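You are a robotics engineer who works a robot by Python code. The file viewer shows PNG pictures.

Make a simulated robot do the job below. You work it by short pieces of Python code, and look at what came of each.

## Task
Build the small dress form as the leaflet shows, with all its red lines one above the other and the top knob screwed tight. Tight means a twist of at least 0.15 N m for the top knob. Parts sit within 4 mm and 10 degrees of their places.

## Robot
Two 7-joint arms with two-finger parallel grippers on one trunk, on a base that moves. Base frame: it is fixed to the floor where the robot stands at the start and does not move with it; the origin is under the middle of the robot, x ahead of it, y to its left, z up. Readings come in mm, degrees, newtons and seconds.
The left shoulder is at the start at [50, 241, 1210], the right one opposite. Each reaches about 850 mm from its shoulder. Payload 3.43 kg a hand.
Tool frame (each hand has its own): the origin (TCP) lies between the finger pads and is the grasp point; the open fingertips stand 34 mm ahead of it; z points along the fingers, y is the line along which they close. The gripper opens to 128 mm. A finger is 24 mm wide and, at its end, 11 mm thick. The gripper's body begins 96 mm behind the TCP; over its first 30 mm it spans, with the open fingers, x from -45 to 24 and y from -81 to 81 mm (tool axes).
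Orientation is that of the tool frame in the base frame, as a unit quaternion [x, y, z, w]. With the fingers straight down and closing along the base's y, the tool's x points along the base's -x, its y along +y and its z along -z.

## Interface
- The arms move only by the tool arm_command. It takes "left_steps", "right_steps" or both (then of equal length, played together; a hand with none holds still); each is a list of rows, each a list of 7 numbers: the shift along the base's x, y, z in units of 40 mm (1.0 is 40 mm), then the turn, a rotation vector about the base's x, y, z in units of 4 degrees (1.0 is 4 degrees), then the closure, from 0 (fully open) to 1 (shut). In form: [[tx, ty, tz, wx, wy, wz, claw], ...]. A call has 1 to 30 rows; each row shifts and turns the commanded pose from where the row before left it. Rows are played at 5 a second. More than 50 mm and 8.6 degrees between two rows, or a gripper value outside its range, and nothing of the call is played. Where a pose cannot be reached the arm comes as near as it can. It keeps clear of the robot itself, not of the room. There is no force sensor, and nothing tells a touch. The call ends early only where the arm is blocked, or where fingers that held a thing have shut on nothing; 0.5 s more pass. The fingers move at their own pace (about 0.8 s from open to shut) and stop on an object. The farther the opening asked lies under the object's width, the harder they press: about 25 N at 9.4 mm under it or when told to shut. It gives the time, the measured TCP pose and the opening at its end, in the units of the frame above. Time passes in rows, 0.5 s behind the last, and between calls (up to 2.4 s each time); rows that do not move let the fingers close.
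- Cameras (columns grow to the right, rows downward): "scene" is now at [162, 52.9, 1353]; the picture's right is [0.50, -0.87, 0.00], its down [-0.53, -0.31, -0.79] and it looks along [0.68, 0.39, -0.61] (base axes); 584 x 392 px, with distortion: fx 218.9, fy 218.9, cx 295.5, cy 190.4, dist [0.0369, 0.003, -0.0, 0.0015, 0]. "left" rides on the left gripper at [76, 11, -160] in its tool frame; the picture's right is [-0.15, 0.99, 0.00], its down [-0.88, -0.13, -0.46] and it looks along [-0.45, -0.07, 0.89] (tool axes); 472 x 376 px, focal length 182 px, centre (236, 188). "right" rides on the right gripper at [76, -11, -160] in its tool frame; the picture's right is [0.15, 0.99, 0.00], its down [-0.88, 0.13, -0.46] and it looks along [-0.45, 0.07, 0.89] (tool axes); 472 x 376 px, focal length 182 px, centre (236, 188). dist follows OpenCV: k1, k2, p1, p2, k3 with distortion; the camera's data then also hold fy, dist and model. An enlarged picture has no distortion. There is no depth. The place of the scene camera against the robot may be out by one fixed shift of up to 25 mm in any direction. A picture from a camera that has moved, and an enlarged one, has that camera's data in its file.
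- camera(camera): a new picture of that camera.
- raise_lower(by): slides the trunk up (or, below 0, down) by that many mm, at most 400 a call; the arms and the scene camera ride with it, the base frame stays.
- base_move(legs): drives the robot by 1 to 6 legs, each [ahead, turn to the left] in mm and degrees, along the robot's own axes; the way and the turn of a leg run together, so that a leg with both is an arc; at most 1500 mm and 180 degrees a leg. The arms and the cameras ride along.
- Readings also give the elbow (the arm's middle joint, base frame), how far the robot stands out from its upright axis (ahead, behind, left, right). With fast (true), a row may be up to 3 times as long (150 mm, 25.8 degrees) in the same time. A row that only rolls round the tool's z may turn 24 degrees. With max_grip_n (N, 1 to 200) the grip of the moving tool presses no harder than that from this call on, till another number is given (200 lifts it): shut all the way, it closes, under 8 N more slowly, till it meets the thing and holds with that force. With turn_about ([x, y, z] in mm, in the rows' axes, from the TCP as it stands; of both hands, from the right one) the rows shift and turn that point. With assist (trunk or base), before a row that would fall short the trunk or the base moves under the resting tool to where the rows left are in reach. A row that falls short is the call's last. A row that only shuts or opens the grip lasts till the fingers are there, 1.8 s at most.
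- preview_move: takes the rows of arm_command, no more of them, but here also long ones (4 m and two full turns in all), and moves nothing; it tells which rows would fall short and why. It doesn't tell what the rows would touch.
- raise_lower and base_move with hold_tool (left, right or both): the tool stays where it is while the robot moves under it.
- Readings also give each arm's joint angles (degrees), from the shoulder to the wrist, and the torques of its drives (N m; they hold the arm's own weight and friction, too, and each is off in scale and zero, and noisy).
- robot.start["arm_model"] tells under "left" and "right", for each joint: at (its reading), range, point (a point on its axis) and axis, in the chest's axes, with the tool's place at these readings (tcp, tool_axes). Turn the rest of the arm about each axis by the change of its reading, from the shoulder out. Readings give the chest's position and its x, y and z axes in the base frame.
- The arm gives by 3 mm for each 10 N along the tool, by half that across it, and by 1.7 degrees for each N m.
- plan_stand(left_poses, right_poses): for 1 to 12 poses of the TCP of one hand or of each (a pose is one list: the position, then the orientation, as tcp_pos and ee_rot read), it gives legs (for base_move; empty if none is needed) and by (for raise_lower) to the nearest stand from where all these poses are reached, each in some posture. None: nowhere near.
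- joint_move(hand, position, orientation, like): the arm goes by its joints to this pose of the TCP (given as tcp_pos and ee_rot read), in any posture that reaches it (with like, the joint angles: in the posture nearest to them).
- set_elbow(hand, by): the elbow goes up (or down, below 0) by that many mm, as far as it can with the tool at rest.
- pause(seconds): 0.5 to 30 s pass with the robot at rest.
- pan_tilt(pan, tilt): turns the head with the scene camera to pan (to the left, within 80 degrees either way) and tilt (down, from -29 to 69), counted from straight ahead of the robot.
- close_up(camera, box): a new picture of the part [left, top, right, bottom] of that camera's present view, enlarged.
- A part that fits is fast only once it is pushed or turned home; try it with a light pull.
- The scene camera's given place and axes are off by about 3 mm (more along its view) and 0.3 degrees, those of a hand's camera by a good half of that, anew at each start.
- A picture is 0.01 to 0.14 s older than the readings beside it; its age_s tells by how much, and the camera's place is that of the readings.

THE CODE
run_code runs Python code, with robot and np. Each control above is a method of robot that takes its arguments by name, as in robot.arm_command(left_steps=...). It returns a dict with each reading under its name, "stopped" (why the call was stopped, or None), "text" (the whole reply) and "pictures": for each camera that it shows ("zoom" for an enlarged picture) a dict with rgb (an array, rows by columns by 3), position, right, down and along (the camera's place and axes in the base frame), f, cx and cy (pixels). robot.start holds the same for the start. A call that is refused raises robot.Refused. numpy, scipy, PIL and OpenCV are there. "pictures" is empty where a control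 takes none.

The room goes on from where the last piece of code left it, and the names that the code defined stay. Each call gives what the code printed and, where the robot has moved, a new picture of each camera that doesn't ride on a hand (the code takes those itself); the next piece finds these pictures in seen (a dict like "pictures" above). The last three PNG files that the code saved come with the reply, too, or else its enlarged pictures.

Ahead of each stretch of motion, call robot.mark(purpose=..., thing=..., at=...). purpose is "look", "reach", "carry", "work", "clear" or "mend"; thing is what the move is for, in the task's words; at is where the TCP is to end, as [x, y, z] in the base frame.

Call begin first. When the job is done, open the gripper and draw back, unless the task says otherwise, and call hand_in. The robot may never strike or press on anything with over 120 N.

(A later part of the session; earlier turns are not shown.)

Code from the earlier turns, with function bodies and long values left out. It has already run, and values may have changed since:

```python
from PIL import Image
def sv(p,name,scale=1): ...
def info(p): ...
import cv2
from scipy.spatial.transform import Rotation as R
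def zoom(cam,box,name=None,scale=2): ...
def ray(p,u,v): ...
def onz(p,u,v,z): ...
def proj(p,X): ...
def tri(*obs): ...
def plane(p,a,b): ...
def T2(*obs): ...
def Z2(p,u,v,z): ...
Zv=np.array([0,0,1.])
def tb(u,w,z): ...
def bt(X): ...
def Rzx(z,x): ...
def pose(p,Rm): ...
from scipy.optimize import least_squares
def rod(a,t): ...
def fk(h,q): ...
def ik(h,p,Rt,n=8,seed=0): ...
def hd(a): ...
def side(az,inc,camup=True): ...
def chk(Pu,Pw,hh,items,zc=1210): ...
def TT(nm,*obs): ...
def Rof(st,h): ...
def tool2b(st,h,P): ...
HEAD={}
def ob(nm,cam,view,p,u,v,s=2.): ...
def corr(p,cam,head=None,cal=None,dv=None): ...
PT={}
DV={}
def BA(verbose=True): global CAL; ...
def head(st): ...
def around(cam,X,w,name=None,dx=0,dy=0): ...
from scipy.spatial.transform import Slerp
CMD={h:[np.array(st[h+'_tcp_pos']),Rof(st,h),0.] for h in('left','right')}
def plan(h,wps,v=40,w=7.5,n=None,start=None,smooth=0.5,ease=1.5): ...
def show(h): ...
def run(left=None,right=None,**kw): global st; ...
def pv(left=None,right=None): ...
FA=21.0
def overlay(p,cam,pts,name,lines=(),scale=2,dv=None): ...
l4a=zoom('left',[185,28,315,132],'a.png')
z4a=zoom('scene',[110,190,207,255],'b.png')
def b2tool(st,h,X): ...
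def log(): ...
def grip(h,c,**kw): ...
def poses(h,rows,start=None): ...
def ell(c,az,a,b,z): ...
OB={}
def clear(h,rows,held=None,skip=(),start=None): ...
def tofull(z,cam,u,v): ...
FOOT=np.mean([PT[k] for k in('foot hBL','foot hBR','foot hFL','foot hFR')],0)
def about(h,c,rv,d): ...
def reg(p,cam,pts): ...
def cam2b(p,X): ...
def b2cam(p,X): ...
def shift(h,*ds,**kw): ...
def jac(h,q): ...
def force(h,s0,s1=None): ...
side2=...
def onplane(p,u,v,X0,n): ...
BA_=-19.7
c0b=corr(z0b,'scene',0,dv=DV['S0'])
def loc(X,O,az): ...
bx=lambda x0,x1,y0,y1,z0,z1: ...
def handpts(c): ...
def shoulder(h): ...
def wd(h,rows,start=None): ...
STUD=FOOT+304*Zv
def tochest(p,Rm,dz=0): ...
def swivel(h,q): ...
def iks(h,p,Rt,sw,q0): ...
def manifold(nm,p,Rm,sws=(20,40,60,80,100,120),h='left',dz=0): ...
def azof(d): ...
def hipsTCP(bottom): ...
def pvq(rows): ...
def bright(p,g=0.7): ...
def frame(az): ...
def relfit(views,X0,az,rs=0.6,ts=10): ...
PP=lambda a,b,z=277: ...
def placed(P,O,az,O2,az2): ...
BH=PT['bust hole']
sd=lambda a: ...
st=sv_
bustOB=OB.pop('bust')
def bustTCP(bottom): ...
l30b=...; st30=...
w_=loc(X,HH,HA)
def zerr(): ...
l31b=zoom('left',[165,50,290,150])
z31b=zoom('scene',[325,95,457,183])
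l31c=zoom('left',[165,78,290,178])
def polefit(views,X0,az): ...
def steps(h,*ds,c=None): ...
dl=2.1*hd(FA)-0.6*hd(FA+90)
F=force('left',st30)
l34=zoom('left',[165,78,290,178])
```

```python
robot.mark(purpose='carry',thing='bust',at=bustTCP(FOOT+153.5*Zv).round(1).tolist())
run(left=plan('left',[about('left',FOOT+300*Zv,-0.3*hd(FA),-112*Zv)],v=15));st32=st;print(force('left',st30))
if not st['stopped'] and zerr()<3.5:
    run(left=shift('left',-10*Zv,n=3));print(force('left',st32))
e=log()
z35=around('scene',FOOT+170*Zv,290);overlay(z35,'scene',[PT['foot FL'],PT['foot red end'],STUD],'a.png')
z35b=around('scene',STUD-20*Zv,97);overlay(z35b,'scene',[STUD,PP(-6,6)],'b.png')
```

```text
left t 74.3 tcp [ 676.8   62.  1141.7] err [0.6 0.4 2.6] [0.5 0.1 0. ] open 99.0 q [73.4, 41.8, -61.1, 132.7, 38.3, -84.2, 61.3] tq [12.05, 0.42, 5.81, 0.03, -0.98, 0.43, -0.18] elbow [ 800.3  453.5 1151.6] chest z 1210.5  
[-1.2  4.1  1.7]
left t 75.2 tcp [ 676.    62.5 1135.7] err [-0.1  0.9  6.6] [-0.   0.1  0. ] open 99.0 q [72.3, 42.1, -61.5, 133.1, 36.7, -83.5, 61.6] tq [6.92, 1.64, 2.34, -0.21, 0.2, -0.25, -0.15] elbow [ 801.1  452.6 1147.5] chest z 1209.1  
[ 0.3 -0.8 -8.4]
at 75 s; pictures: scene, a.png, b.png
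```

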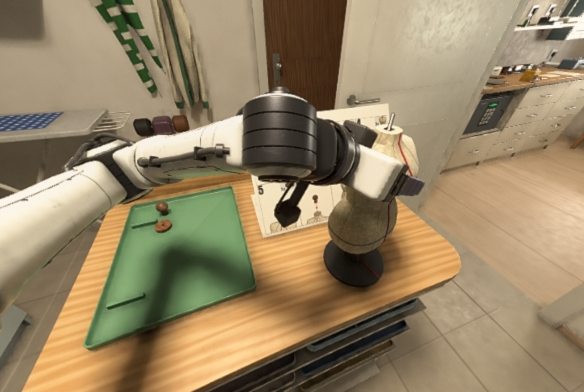

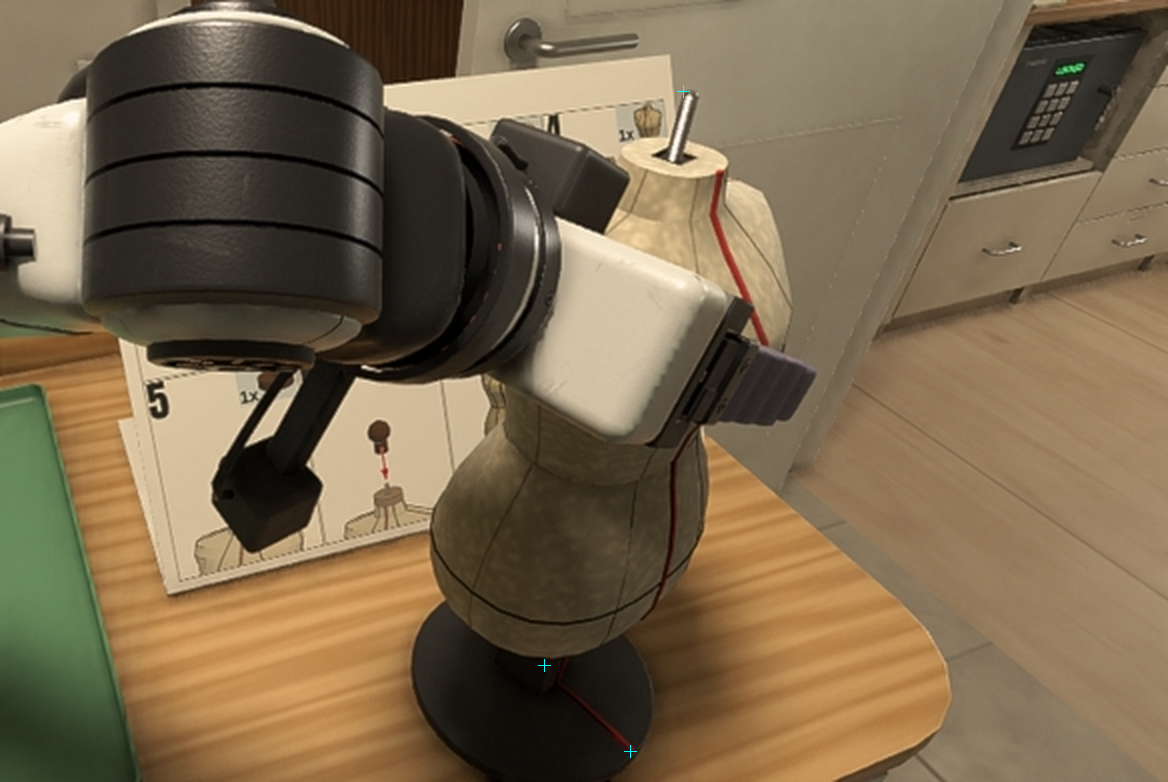

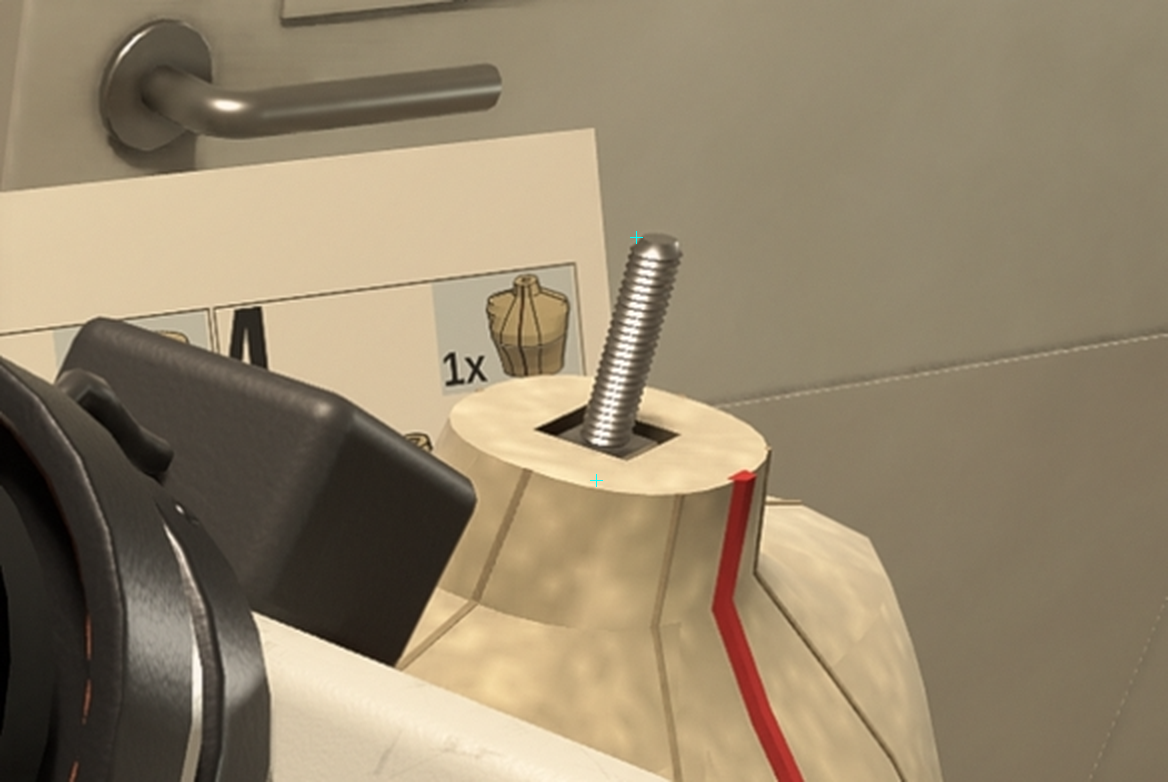

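```python
OB['bust']=placed(bustOB,BH-123.5*Zv,BA_,FOOT+155*Zv,FA)
c4=corr(l4a,'left',dv=DV['L4']);c4s=corr(z4a,'scene',HEAD['S4'],dv=DV['S4'])
CAP=PT['cap']
print('cap r',[round(np.linalg.norm(Z2(c4,u,v,CAP[2])-CAP),1) for u,v in[(479,590),(701,582),(594,476),(584,700)]],'hole',[round(np.linalg.norm(Z2(c4,u,v,CAP[2])-CAP),1) for u,v in[(569,588),(609,588),(589,568),(589,608)]])
v_=CAP-c4s['position'];v_[2]=0;v_/=np.linalg.norm(v_)
print('cap bottom',bt(onplane(c4s,607,516,CAP-19.5*v_,v_)-CAP),bt(onplane(c4s,596,486,CAP-19.5*v_,v_)-CAP))
K=PT['ball'];v_=K-c0b['position'];v_[2]=0;v_/=np.linalg.norm(v_)
print('knob',[np.round([(onplane(c0b,u,v,K,v_)-K)@np.cross(Zv,v_),(onplane(c0b,u,v,K,v_)-K)[2]],1).tolist() for u,v in[(359,400),(440,402),(400,362),(385,462),(432,463)]])
def vert(az): return Rzx(-Zv,hd(az))
Rc_=vert(205);Gc=CAP+Zv*(34-6.5)
p0=CMD['left'][0];s0=[p0,CMD['left'][1],0.]
slc=Slerp([0,1],R.concatenate([CMD['left'][1],Rc_]))
pl=plan('left',[(p0+tb(-8,20,52),None,0.),(tb(682,130,1215),side(-69,48,False),0.),(tb(810,340,1140),side(-25,78,False),0.3),(tb(940,480,1010),Rc_,0.56),(Gc+28*Zv,Rc_,0.56)],start=s0,v=44,w=8)
print(wd('left',pl[0],s0));clear('left',pl[0],start=s0)
b=plan('left',[(Gc,None,None)],start=pl[1],n=1);clear('left',b[0],start=pl[1])
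c=plan('left',[(Gc+100*Zv,None,None),(tb(780,250,1280),vert(160),None),(STUD+45*Zv,vert(136),None)],start=b[1],n=7,ease=0)
print(len(pl[0]),pvq((pl[0]+b[0]+c[0])[:30]))
manifold('cap top',STUD+45*Zv,vert(136),sws=(80,100,120,140,160));manifold('knob top',STUD+35*Zv,vert(136),sws=(100,120,140,160,180),dz=19)
```

```text
cap r [np.float64(19.9), np.float64(20.0), np.float64(19.9), np.float64(20.1)] hole [np.float64(3.7), np.float64(3.5), np.float64(3.6), np.float64(3.6)]
cap bottom [-22.2   3.9  -7.3] [-21.9   3.    1.8]
knob [[15.2, 1.6], [-14.5, -1.9], [-1.7, 15.3], [8.8, -24.2], [-8.7, -26.4]]
[276, 269, 286, 308, 317, 315, 315, 317, 323, 331, 342, 349, 358, 370, 385, 403, 425, 442, 448, 451]
{'leaf': [104, 110], 'foot': [187, 249], 'knob': [27, 122], 'pole': [46, 66], 'board': [129, 119], 'hips': [36, 97], 'bust': [3, 26], 'minz': [914, 1044]}
{'leaf': [213, 166], 'foot': [404, 395], 'knob': [27, 94], 'pole': [475, 422], 'board': [129, 100], 'hips': [411, 361], 'bust': [431, 363], 'minz': [886, 1016]}
20 every row is in reach
cap top
   80 [115, 8, -71, 49, 96, -123, 54] margin -8
   100 [123, 9, -90, 49, 113, -115, 51] margin 0
   120 [131, 8, -110, 49, 130, -107, 47] margin 8
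   140 [139, 4, -129, 49, 146, -102, 40] margin 13
   160 [144, -2, -147, 49, 163, -98, 32] margin 0
knob top
   100 [121, 12, -91, 57, 113, -111, 54] margin 4
   120 [130, 11, -111, 57, 129, -103, 49] margin 12
   140 [138, 6, -130, 57, 146, -96, 42] margin 17
   160 [145, -1, -148, 57, 163, -92, 33] margin -1
   180 [148, -9, -165, 57, -180, -91, 24] margin -18
at 75 s; pictures: scene
```

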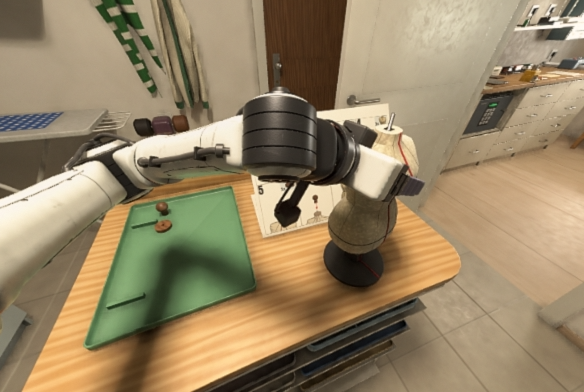

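```python
robot.mark(purpose='clear',thing='bust',at=tb(682,130,1215).round(1).tolist())
grip('left',0.0)
robot.mark(purpose='reach',thing='neck cap',at=Gc.round(1).tolist())
run(left=pl);e=log();st36=st
l36=zoom('left',[150,90,340,240]);overlay(l36,'left',[CAP,K],'a.png',[tool2b(st,'left',np.array([[12,28,34],[-12,28,34],[-12,-28,34],[12,-28,34],[12,28,34]]))])
z36=around('scene',CAP+20*Zv,97);overlay(z36,'scene',[CAP,K],'b.png',[tool2b(st,'left',np.array([[12,28,34],[-12,28,34],[-12,-28,34],[12,-28,34],[12,28,34]]))])
z36b=around('scene',STUD-20*Zv,97);overlay(z36b,'scene',[STUD,PP(-6,6)],'c.png')
```

```text
left t 76.1 tcp [ 677.    61.9 1130.3] err [0.9 0.3 1.2] [-0.   0.1  0. ] open 128.2 q [71.6, 42.4, -61.9, 133.3, 35.8, -82.9, 61.8] tq [10.18, 1.62, 5.21, 0.7, -0.94, 0.39, -0.12] elbow [ 797.2  455.7 1140.9] chest z 1208.9  
left t 80.4 tcp [951.  491.5 949.7] err [1.3 1.1 2. ] [-0.   0.1  0. ] open 56.6 q [69.7, 93.1, -75.6, 92.3, 90.9, -84.1, 74.6] tq [5.53, 5.59, 5.99, 0.19, -0.03, -0.07, -0.09] elbow [ 744.8  707.1 1215.9] chest z 1211.0
at 80 s; pictures: scene, a.png, b.png, c.png
```

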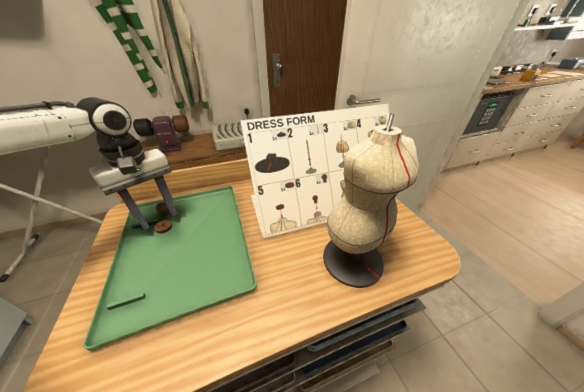

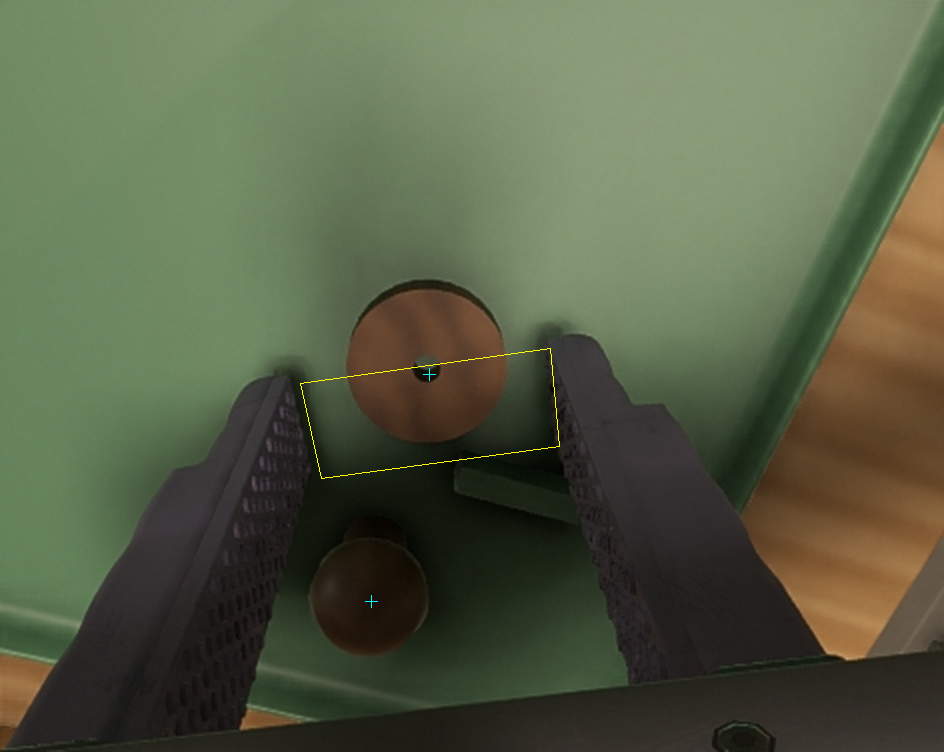

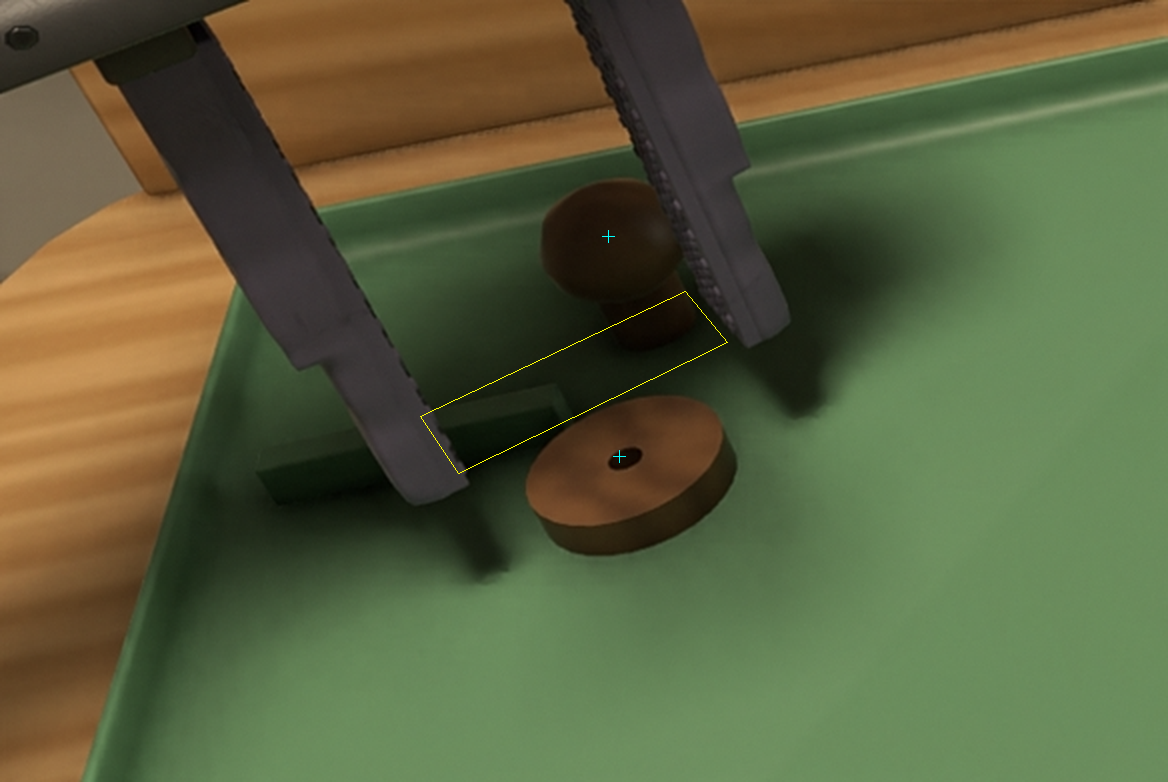

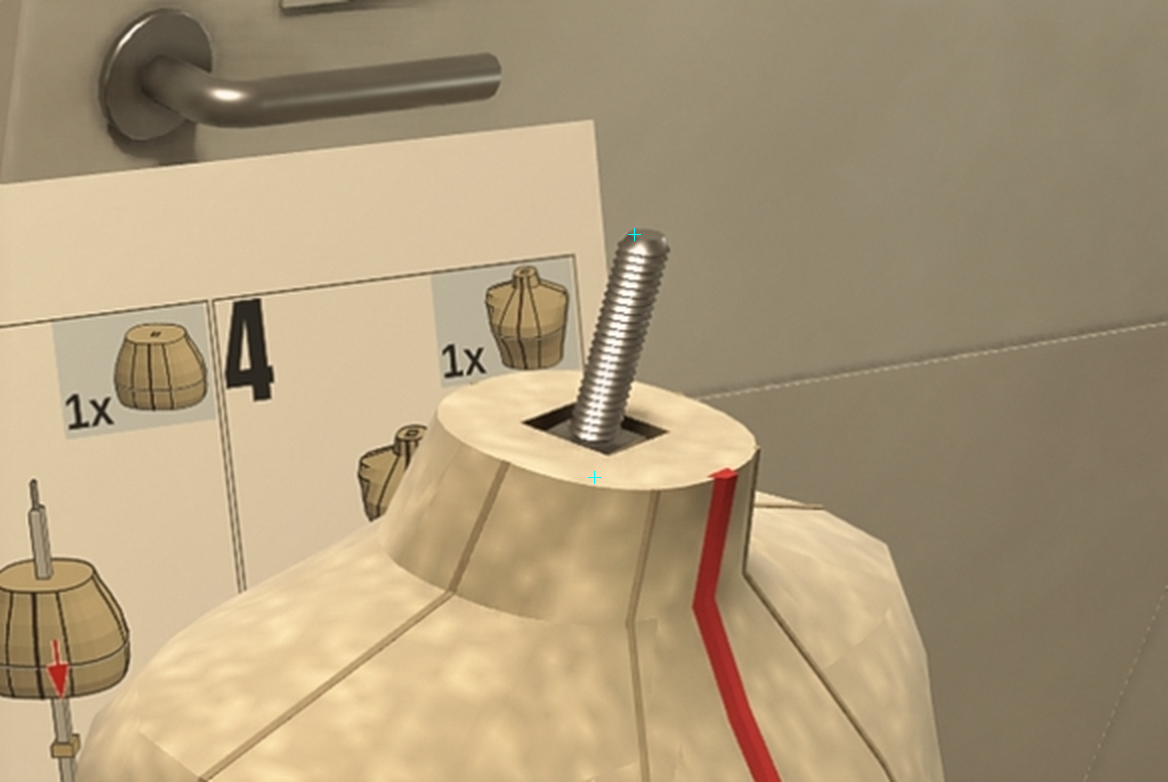

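```python
cl=reg(l36,'left',[(CAP,(426,369)),(K,(369,598))]);cs=reg(z36,'scene',[(CAP,(625,458))])
a,e1=T2((cl,551,341),(cs,469,483));b,e2=T2((cl,291,375),(cs,747,348))
tipc=(a+b)/2-11.7*hd(205);print(bt(tipc-CAP),e1,e2,np.linalg.norm(a-b))
d=CAP-tipc;d[2]=np.clip(-6.8+d[2],-29.5,-27);d[:2]=np.clip(d[:2],-1.5,1.5);print(bt(d))
run(left=shift('left',d,n=3));st37=st;print(force('left',st36))
z37=around('scene',CAP+20*Zv,97)
grip('left',1.0);z38=around('scene',CAP+20*Zv,97);l38=zoom('left',[185,140,295,228],'b.png');side2([bright(z37),bright(z38)],'a.png',1.3)
```

```text
reg left [-2.5 -4.4] [0.5 0.8]
reg scene [5.3 1.9] [0. 0.]
[ 1.3  0.2 21.2] [0.6, 0.6] [0.3, 0.3] 58.36197392138135
[ -1.3  -0.2 -28. ]
left t 81.3 tcp [948.7 489.8 920.8] err [ 0.3 -0.5  1.1] [0. 0. 0.] open 56.6 q [67.0, 92.7, -77.8, 92.1, 90.7, -79.2, 74.8] tq [5.24, 6.13, 5.9, 0.22, 0.13, -0.04, -0.19] elbow [ 743.6  702.1 1214.1] chest z 1211.0  
[-0.3 -0.  -0.1]
left t 82.4 tcp [948.6 489.8 921. ] err [ 0.2 -0.5  1.3] [0. 0. 0.] open 36.2 q [67.0, 92.7, -77.8, 92.2, 90.7, -79.1, 74.8] tq [5.46, 5.64, 5.83, -0.17, 0.03, -0.1, -0.14] elbow [ 743.6  702.1 1214.1] chest z 1211.0
at 82 s; pictures: scene, b.png, a.png
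```

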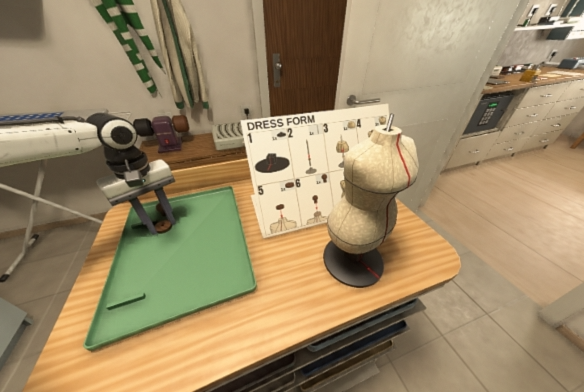

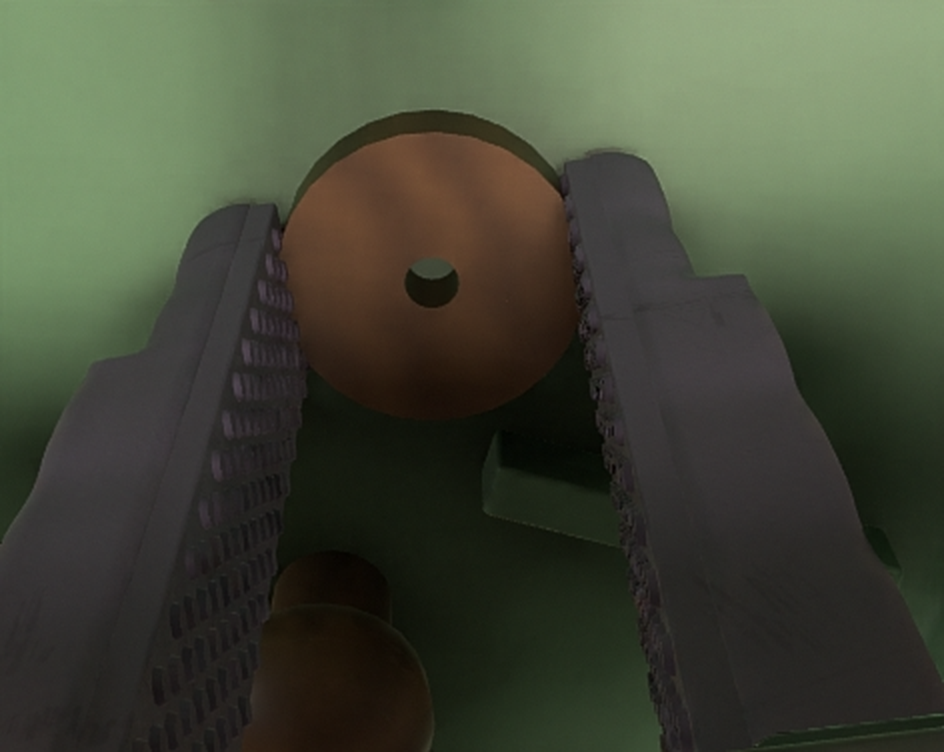

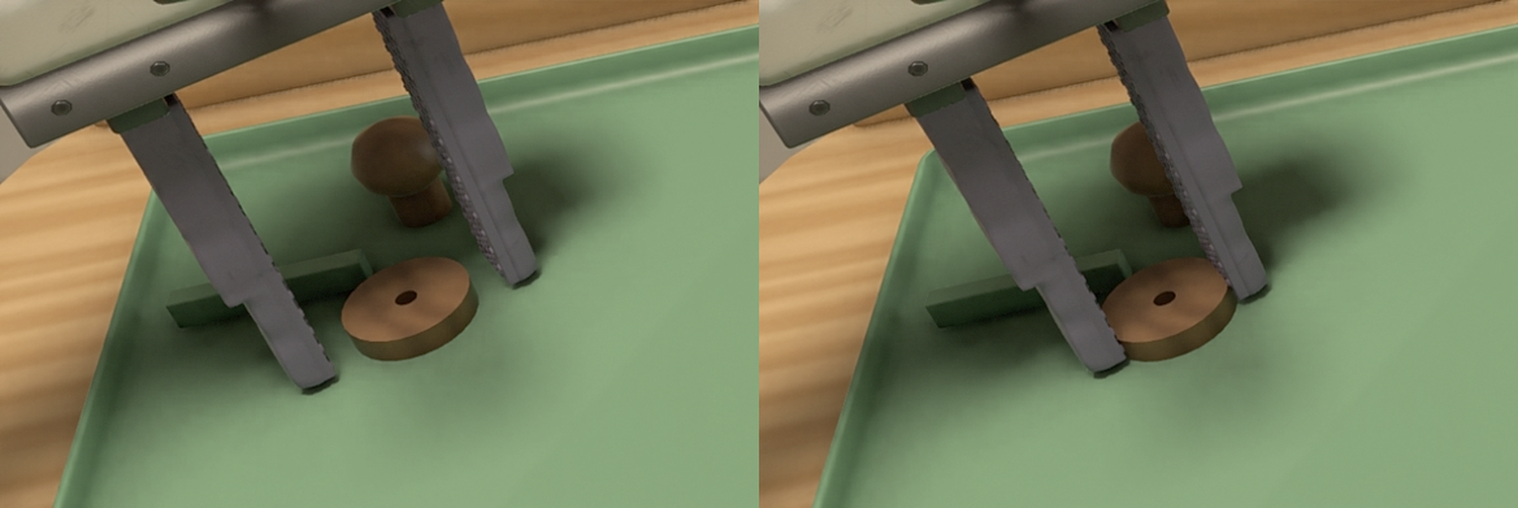

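```python
Gc=CMD['left'][0].copy();Rt=vert(140)
robot.mark(purpose='carry',thing='neck cap',at=(STUD+12*Zv).round(1).tolist())
run(left=shift('left',15*Zv,n=2));l39=zoom('left',[185,140,295,228])
pl=plan('left',[(Gc+90*Zv,None,None),(tb(790,290,1230),vert(165),None),(STUD+75*hd(110)+58*Zv,vert(143),None),(STUD+44*hd(135)+54*Zv,Rt,None)],v=42)
d=plan('left',[(STUD+45*Zv,None,None),(STUD+8*Zv,None,None)],start=pl[1],n=4,ease=0)
t=pvq(pl[0]+d[0]);print(len(pl[0]),t,wd('left',pl[0]));clear('left',pl[0])
if t.startswith('every') and not st['stopped'] and st['left_opening']>35:
    run(left=pl);e=log();st40=st
    l40=zoom('left',[185,140,295,228]);side2([l38,l39,l40],'a.png')
    l40b=zoom('left',[165,130,315,250]);overlay(bright(l40b),'left',[STUD],'b.png')
    z40=around('scene',STUD+5*Zv,112);overlay(bright(z40),'scene',[STUD],'c.png')
```

```text
left t 83.2 tcp [948.2 490.7 935.4] err [-0.2  0.5  0.7] [0. 0. 0.] open 36.2 q [67.9, 93.2, -76.2, 92.7, 90.9, -81.7, 74.8] tq [6.05, 5.9, 6.33, -0.05, 0.09, -0.23, -0.14] elbow [ 740.1  707.  1213.5] chest z 1211.0  
18 every row is in reach [449, 447, 442, 430, 421, 415, 414, 416, 422, 432, 443, 451, 461, 475, 491, 511, 533, 542]
{'leaf': [134, 108], 'foot': [323, 397], 'knob': [30, 113], 'pole': [37, 139], 'board': [142, 114], 'hips': [169, 270], 'bust': [49, 161], 'minz': [905, 1035]}
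left t 87.4 tcp [ 651.1   91.2 1284.9] err [-0.3 -0.5  1.3] [0.2 0.2 0. ] open 36.2 q [132.1, 13.9, -100.3, 62.4, 126.8, -109.1, 61.2] tq [13.06, 2.02, 3.77, -2.96, 0.0, -0.09, -0.13] elbow [ 690.1  368.8 1412.2] chest z 1209.7
at 87 s; pictures: scene, a.png, b.png, c.png
```

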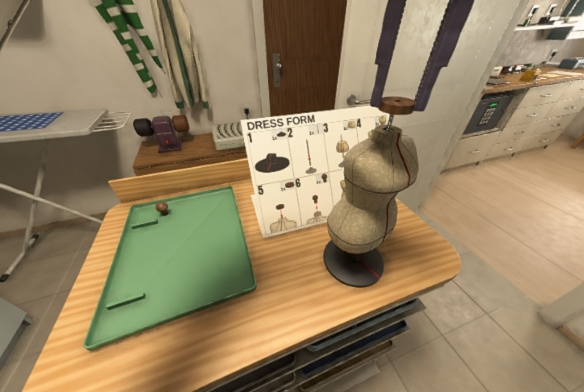

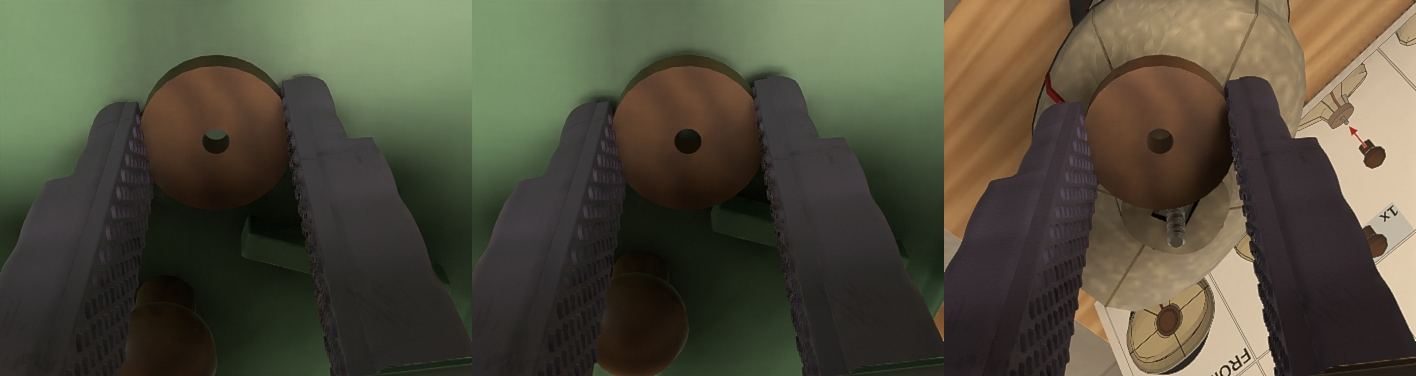

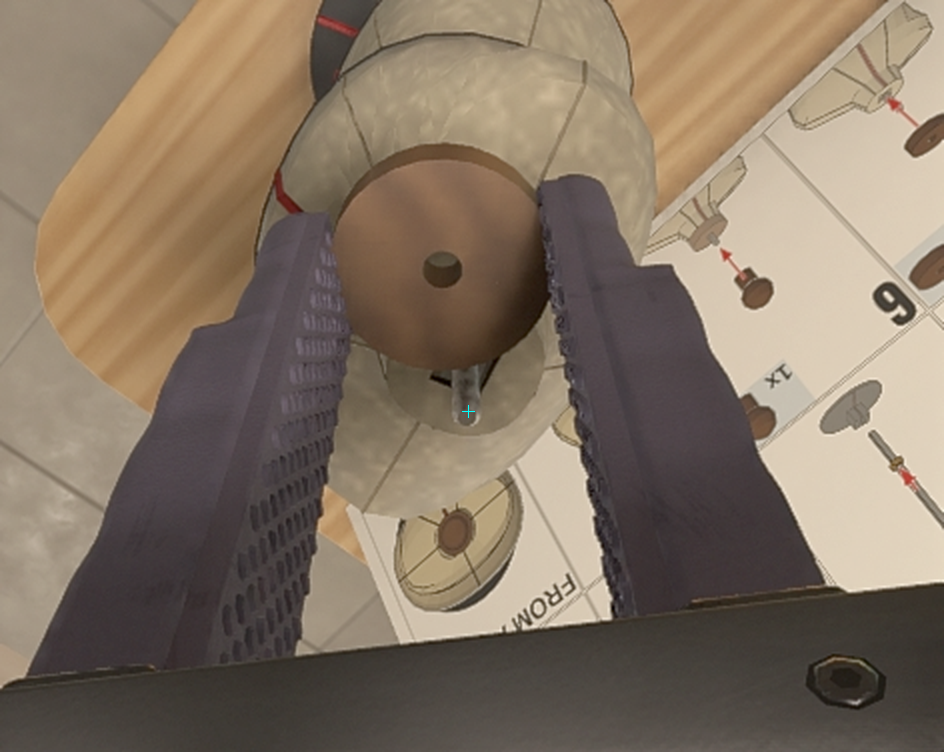

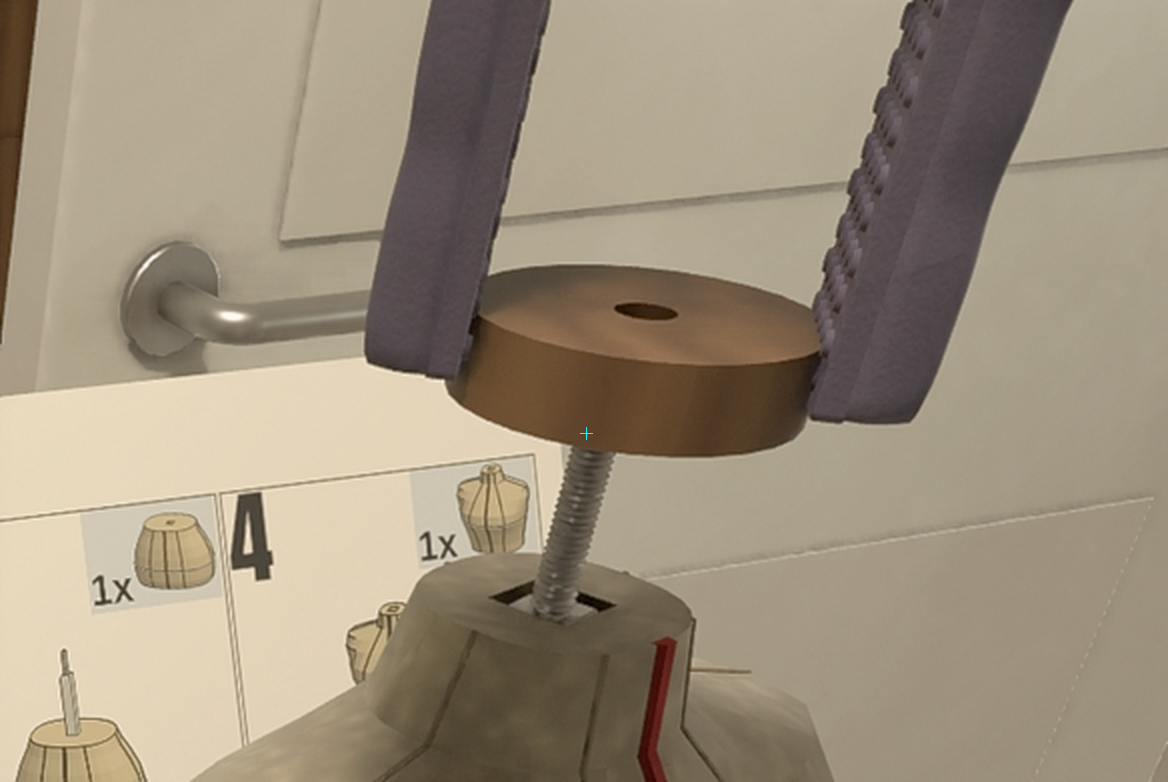

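```python
l40c=zoom('left',[200,150,279,213]);sv(bright(l40c),'a.png',2)
cl=corr(l40b,'left');cs=corr(z40,'scene',head(st))
capT,e1=T2((cl,442,269),(cs,646,311));tip,e2=T2((cl,467,414),(cs,597.3,436.6))
print(bt(capT),e1,bt(tip),e2,bt(STUD),'cap in tool',b2tool(st,'left',capT))
Lsh=Z2(cl,585,62,tip[2]-24-28);FLr=Z2(cl,341,74,tip[2]-24-73);print(loc(Lsh,tip,FA),loc(FLr,tip,FA))
capcam=b2cam(cl,capT)
d=tip+13*Zv-capT;print(bt(d))
run(left=shift('left',d,n=3));e=log();st41=st
l41=zoom('left',[160,90,310,210]);sv(bright(l41),'b.png',2)
z41=around('scene',STUD,97);sv(bright(z41),'c.png',2)
```

```text
[ 648.7   89.8 1257.5] [0.5, 0.5] [ 682.3   59.4 1229.2] [0.5, 0.5] [ 682.5   60.6 1229.6] cap in tool [ 0.79170332 -2.63132856 27.40108238]
[4.3, 69.7, -52.0] [-47.9, 36.7, -97.0]
[ 33.6 -30.4 -15.3]
left t 88.5 tcp [ 685.3   63.  1270.1] err [0.3 1.7 1.8] [0.1 0.2 0. ] open 36.2 q [127.5, 9.9, -101.3, 51.0, 122.2, -109.7, 53.3] tq [14.8, 2.06, 3.33, -2.39, -0.05, -0.03, -0.1] elbow [ 684.7  342.9 1394.9] chest z 1209.7
at 88 s; pictures: scene, a.png, b.png, c.png
```

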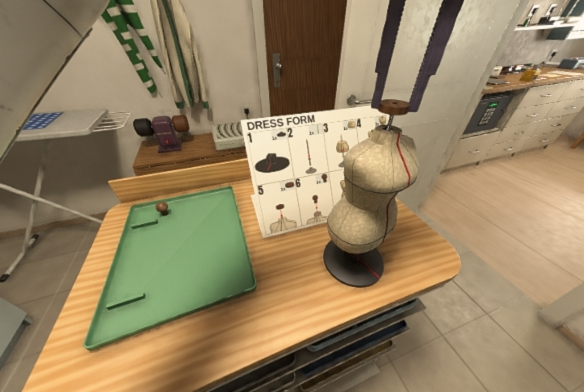

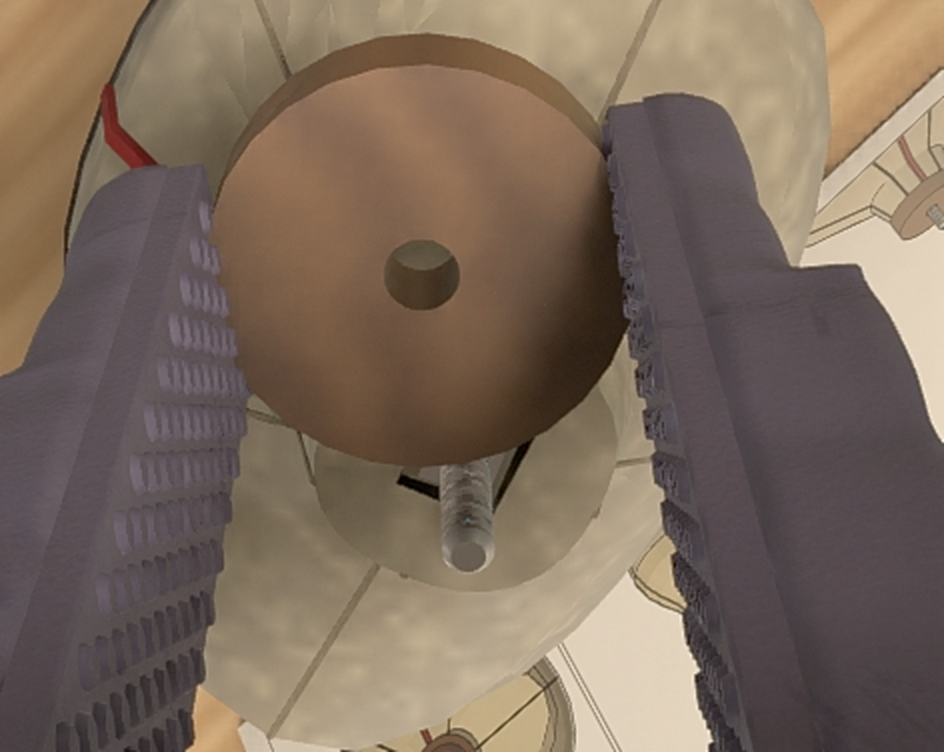

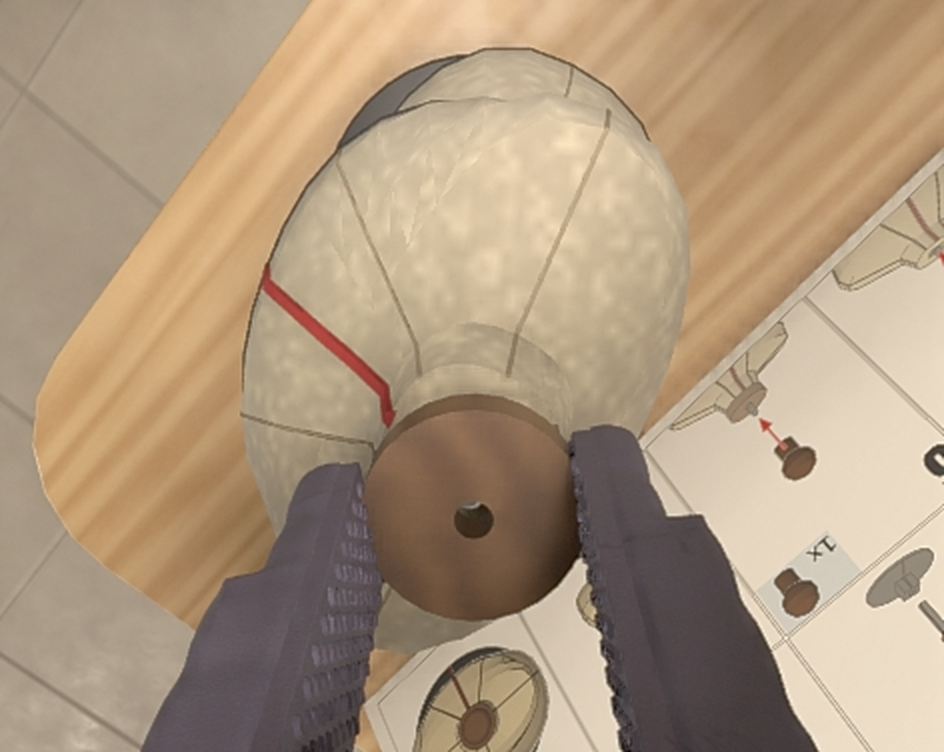

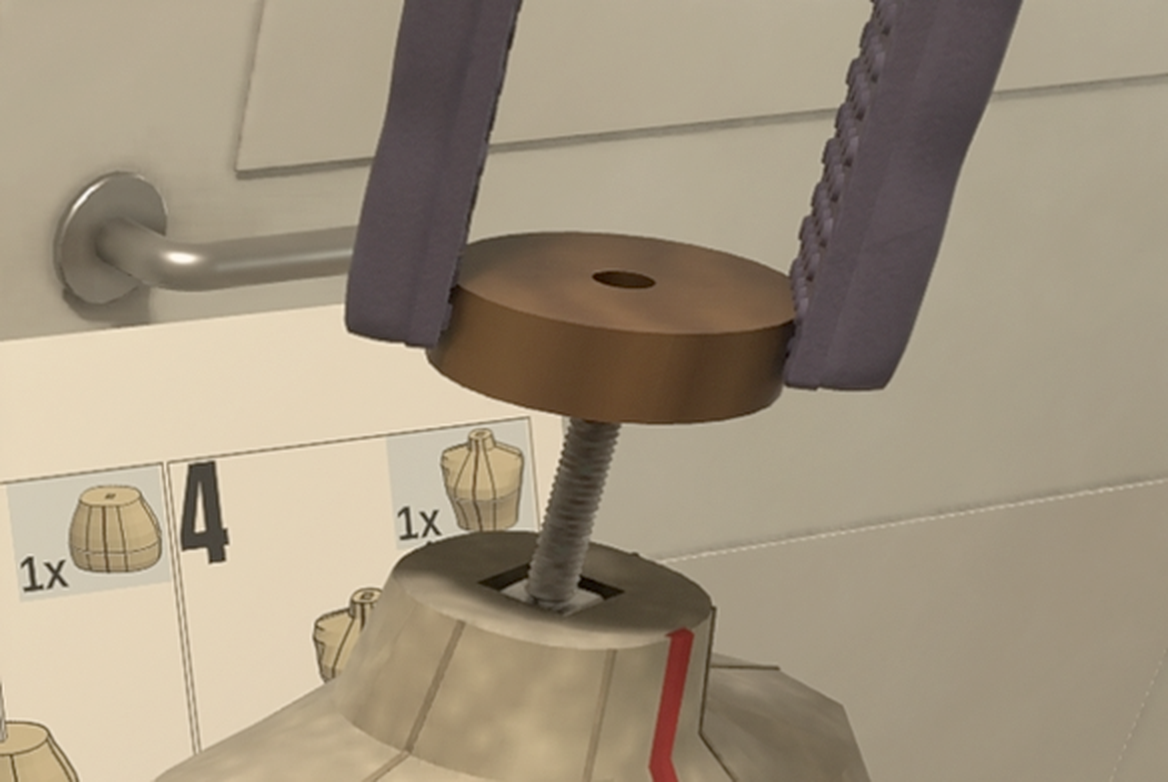

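```python
cl=corr(l41,'left');cs=corr(z41,'scene',head(st))
capT,e1=T2((cl,474,520),(cs,624,280));a,e2=T2((cl,509,375),(cs,461,622));b,e3=T2((cl,389,420),(cs,681,632));c_,e4=T2((cl,420,374),(cs,612,650))
print(bt(capT),e1,e2,e3,e4,[loc(x,capT,FA) for x in(a,b,c_)])
c40=corr(l40c,'left');t40=Z2(c40,469,555,tip[2]);print('from the tip',[loc(Z2(c40,u,v,tip[2]-24),t40,FA) for u,v in[(403,576),(597,515),(398,484)]])
tipS=onplane(cs,478+125,582-187,capT,hd(-44));print('tip by the head camera',np.round((tipS-capT)@frame(-44),1))
l41b=zoom('left',[196,142,275,205]);im=Image.fromarray(bright(l41b,.55)['rgb']).crop((186,138,286,238)).resize((800,800),Image.BICUBIC);im.save('a.png')
```

```text
[ 681.8   61.9 1243.1] [0.8, 0.8] [0.8, 0.8] [0.9, 0.9] [0.8, 0.8] [[0.7, 17.1, -37.0], [-18.4, 0.2, -36.9], [-15.7, 11.1, -37.0]]
from the tip [[-1.4, -18.3, -24.0], [18.2, -1.7, -24.0], [-6.6, -6.2, -24.0]]
tip by the head camera [ -0.   -1.9 -13.1]
at 88 s; pictures: a.png
```

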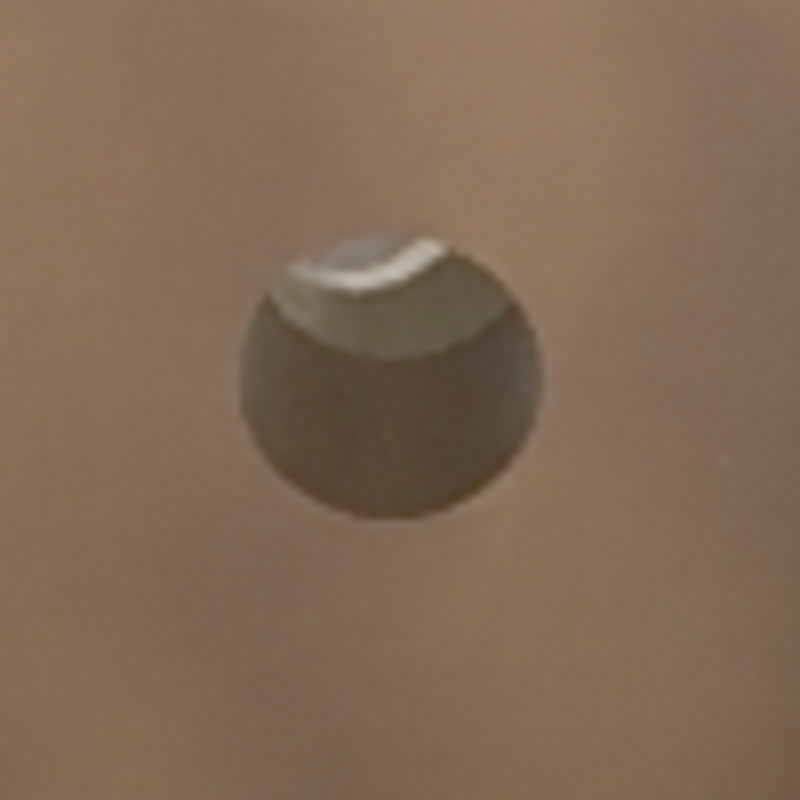

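```python
dl=-0.6*hd(FA)-1.4*hd(FA+90)
run(left=steps('left',dl-1*Zv,-2*Zv,-3*Zv,-3*Zv));F=force('left',st41);print(F)
l42=zoom('left',[196,142,275,205]);z42=around('scene',STUD,97)
if zerr()<3.5 and F[2]>-3 and not st['stopped']:
    run(left=steps('left',-5*Zv,-6*Zv,-5*Zv,-3*Zv,-1.5*Zv));print(force('left',st41))
l43=zoom('left',[196,142,275,205]);z43=around('scene',STUD,97)
side2([bright(l42),bright(l43)],'a.png',1.3);side2([bright(z42),bright(z43)],'b.png',1.3)
```

```text
left t 89.7 tcp [ 686.    60.8 1260.5] err [1.1 1.  1.2] [-0.   0.3  0. ] open 36.2 q [126.7, 10.7, -101.3, 52.9, 121.8, -108.5, 54.1] tq [13.77, 1.96, 3.54, -2.51, -0.01, -0.04, -0.1] elbow [ 689.1  343.  1396.1] chest z 1209.7  
[-0.2 -0.1 -1.1]
left t 90.7 tcp [ 684.2   60.3 1242.7] err [-0.8  0.5  3.9] [-0.   0.3  0. ] open 36.2 q [126.5, 12.1, -103.4, 56.8, 122.9, -105.3, 55.2] tq [11.78, 1.55, 3.08, -1.89, -0.06, 0.08, -0.14] elbow [ 696.7  344.5 1386.7] chest z 1209.3  
[-0.3 -0.6 -4.8]
at 91 s; pictures: scene, a.png, b.png
```

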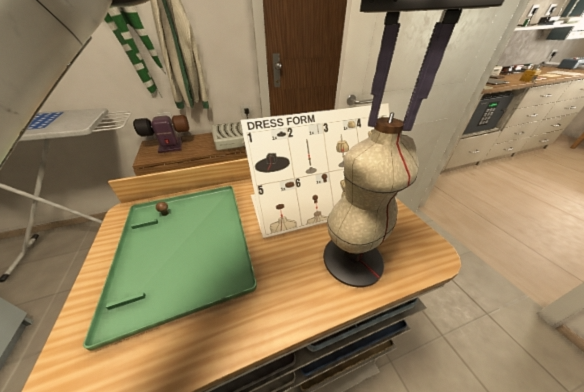

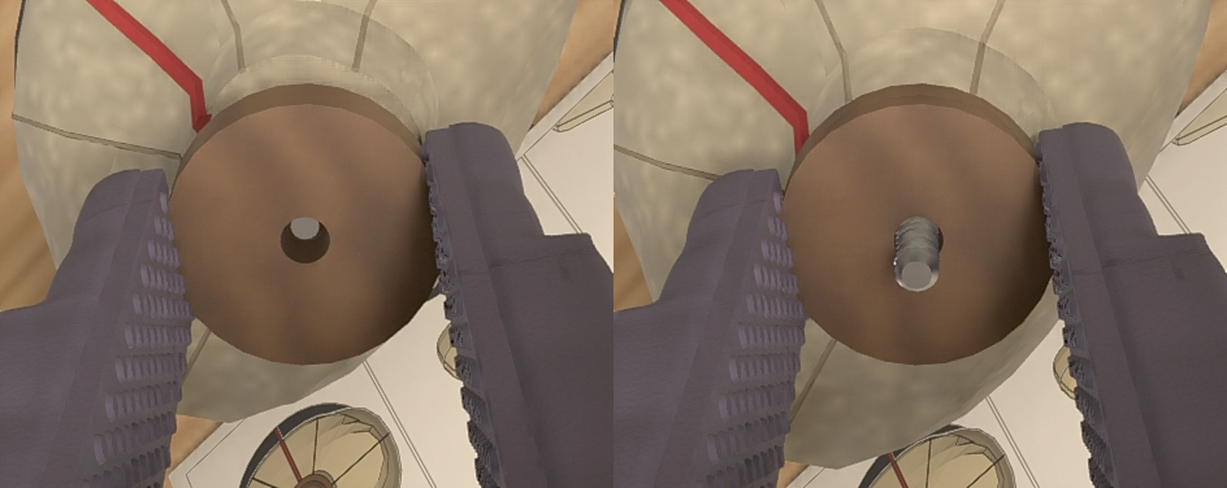

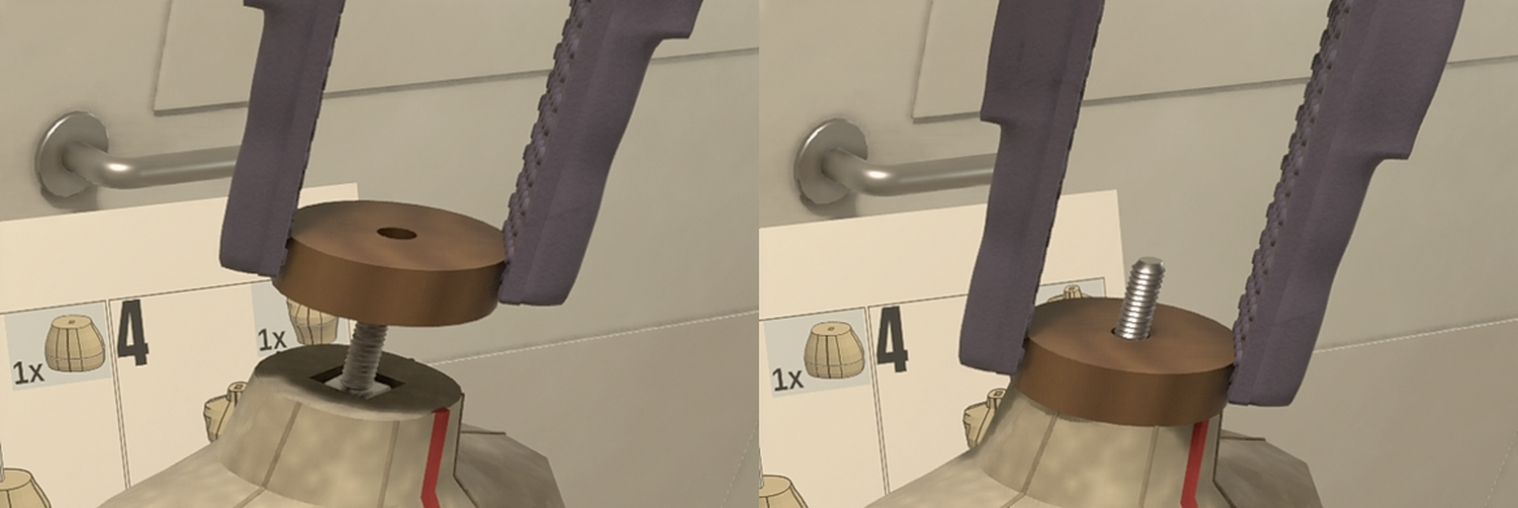

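```python
print(st['text'])
def rollrows(a,c=1.,dz=0,step=23.5):
    n=int(np.ceil(abs(a)/step));return [[0,0,dz/n/40,0,0,-a/n/4,c]]*n     # a>0: clockwise from above
up=[[0,0,30/40,0,0,0,1.]]
for a in(40,70,100,150,215,240,-110,-130): print(a,pvq(up+rollrows(a)))
```

```text
time_s: 90.7
left_tcp_pos: [653.8, 210.4, 1242.7]
left_ee_rot: [0.235, 0.972, -0.001, -0.002]
left_opening: 36.2
left_joint angles: [126.5, 12.1, -103.4, 56.8, 122.9, -105.3, 55.2]
left_joint torques: [11.78, 1.55, 3.08, -1.89, -0.06, 0.08, -0.14]
left_elbow: [603.1, 490.3, 1386.7]
right_tcp_pos: [280.6, 69.2, 1155.0]
right_ee_rot: [0.322, 0.947, 0.0, 0.0]
right_opening: 127.8
right_joint angles: [112.5, 61.2, -75.1, 126.6, -59.1, 109.9, -107.6]
right_joint torques: [5.16, -3.59, 4.41, -2.0, 0.19, -0.18, 0.0]
right_elbow: [41.6, -74.8, 1276.0]
left joints allow a turn about the tool's z of: [230.0, -130.0]
trunk travel left (down, up): [-382.0, 19.0]
robot x, y, heading: [186.1, 447.6, -37.6]
stands out: [562.0, 280.0, 358.0, 567.0]
chest position: [189.5, 448.0, 1209.3]
chest axes: [[0.7935, -0.6086, 0.0004], [0.6086, 0.7935, 0.0], [-0.0003, 0.0002, 1.0]]
head pan, tilt: [29.9, 37.9]
40 every row is in reach
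70 every row is in reach
100 every row is in reach
150 every row is in reach
215 every row is in reach
240 left hand would fall short: row 12 (row 12: joint 6, 7 at its end (1 is at the shoulder); short by 1.0 mm and 11.0 degrees; another posture of the arm reaches the last pose; with assist the robot looks for a place from which the rows are in reach)
-110 every row is in reach
-130 every row is in reach
at 91 s; pictures: scene
```

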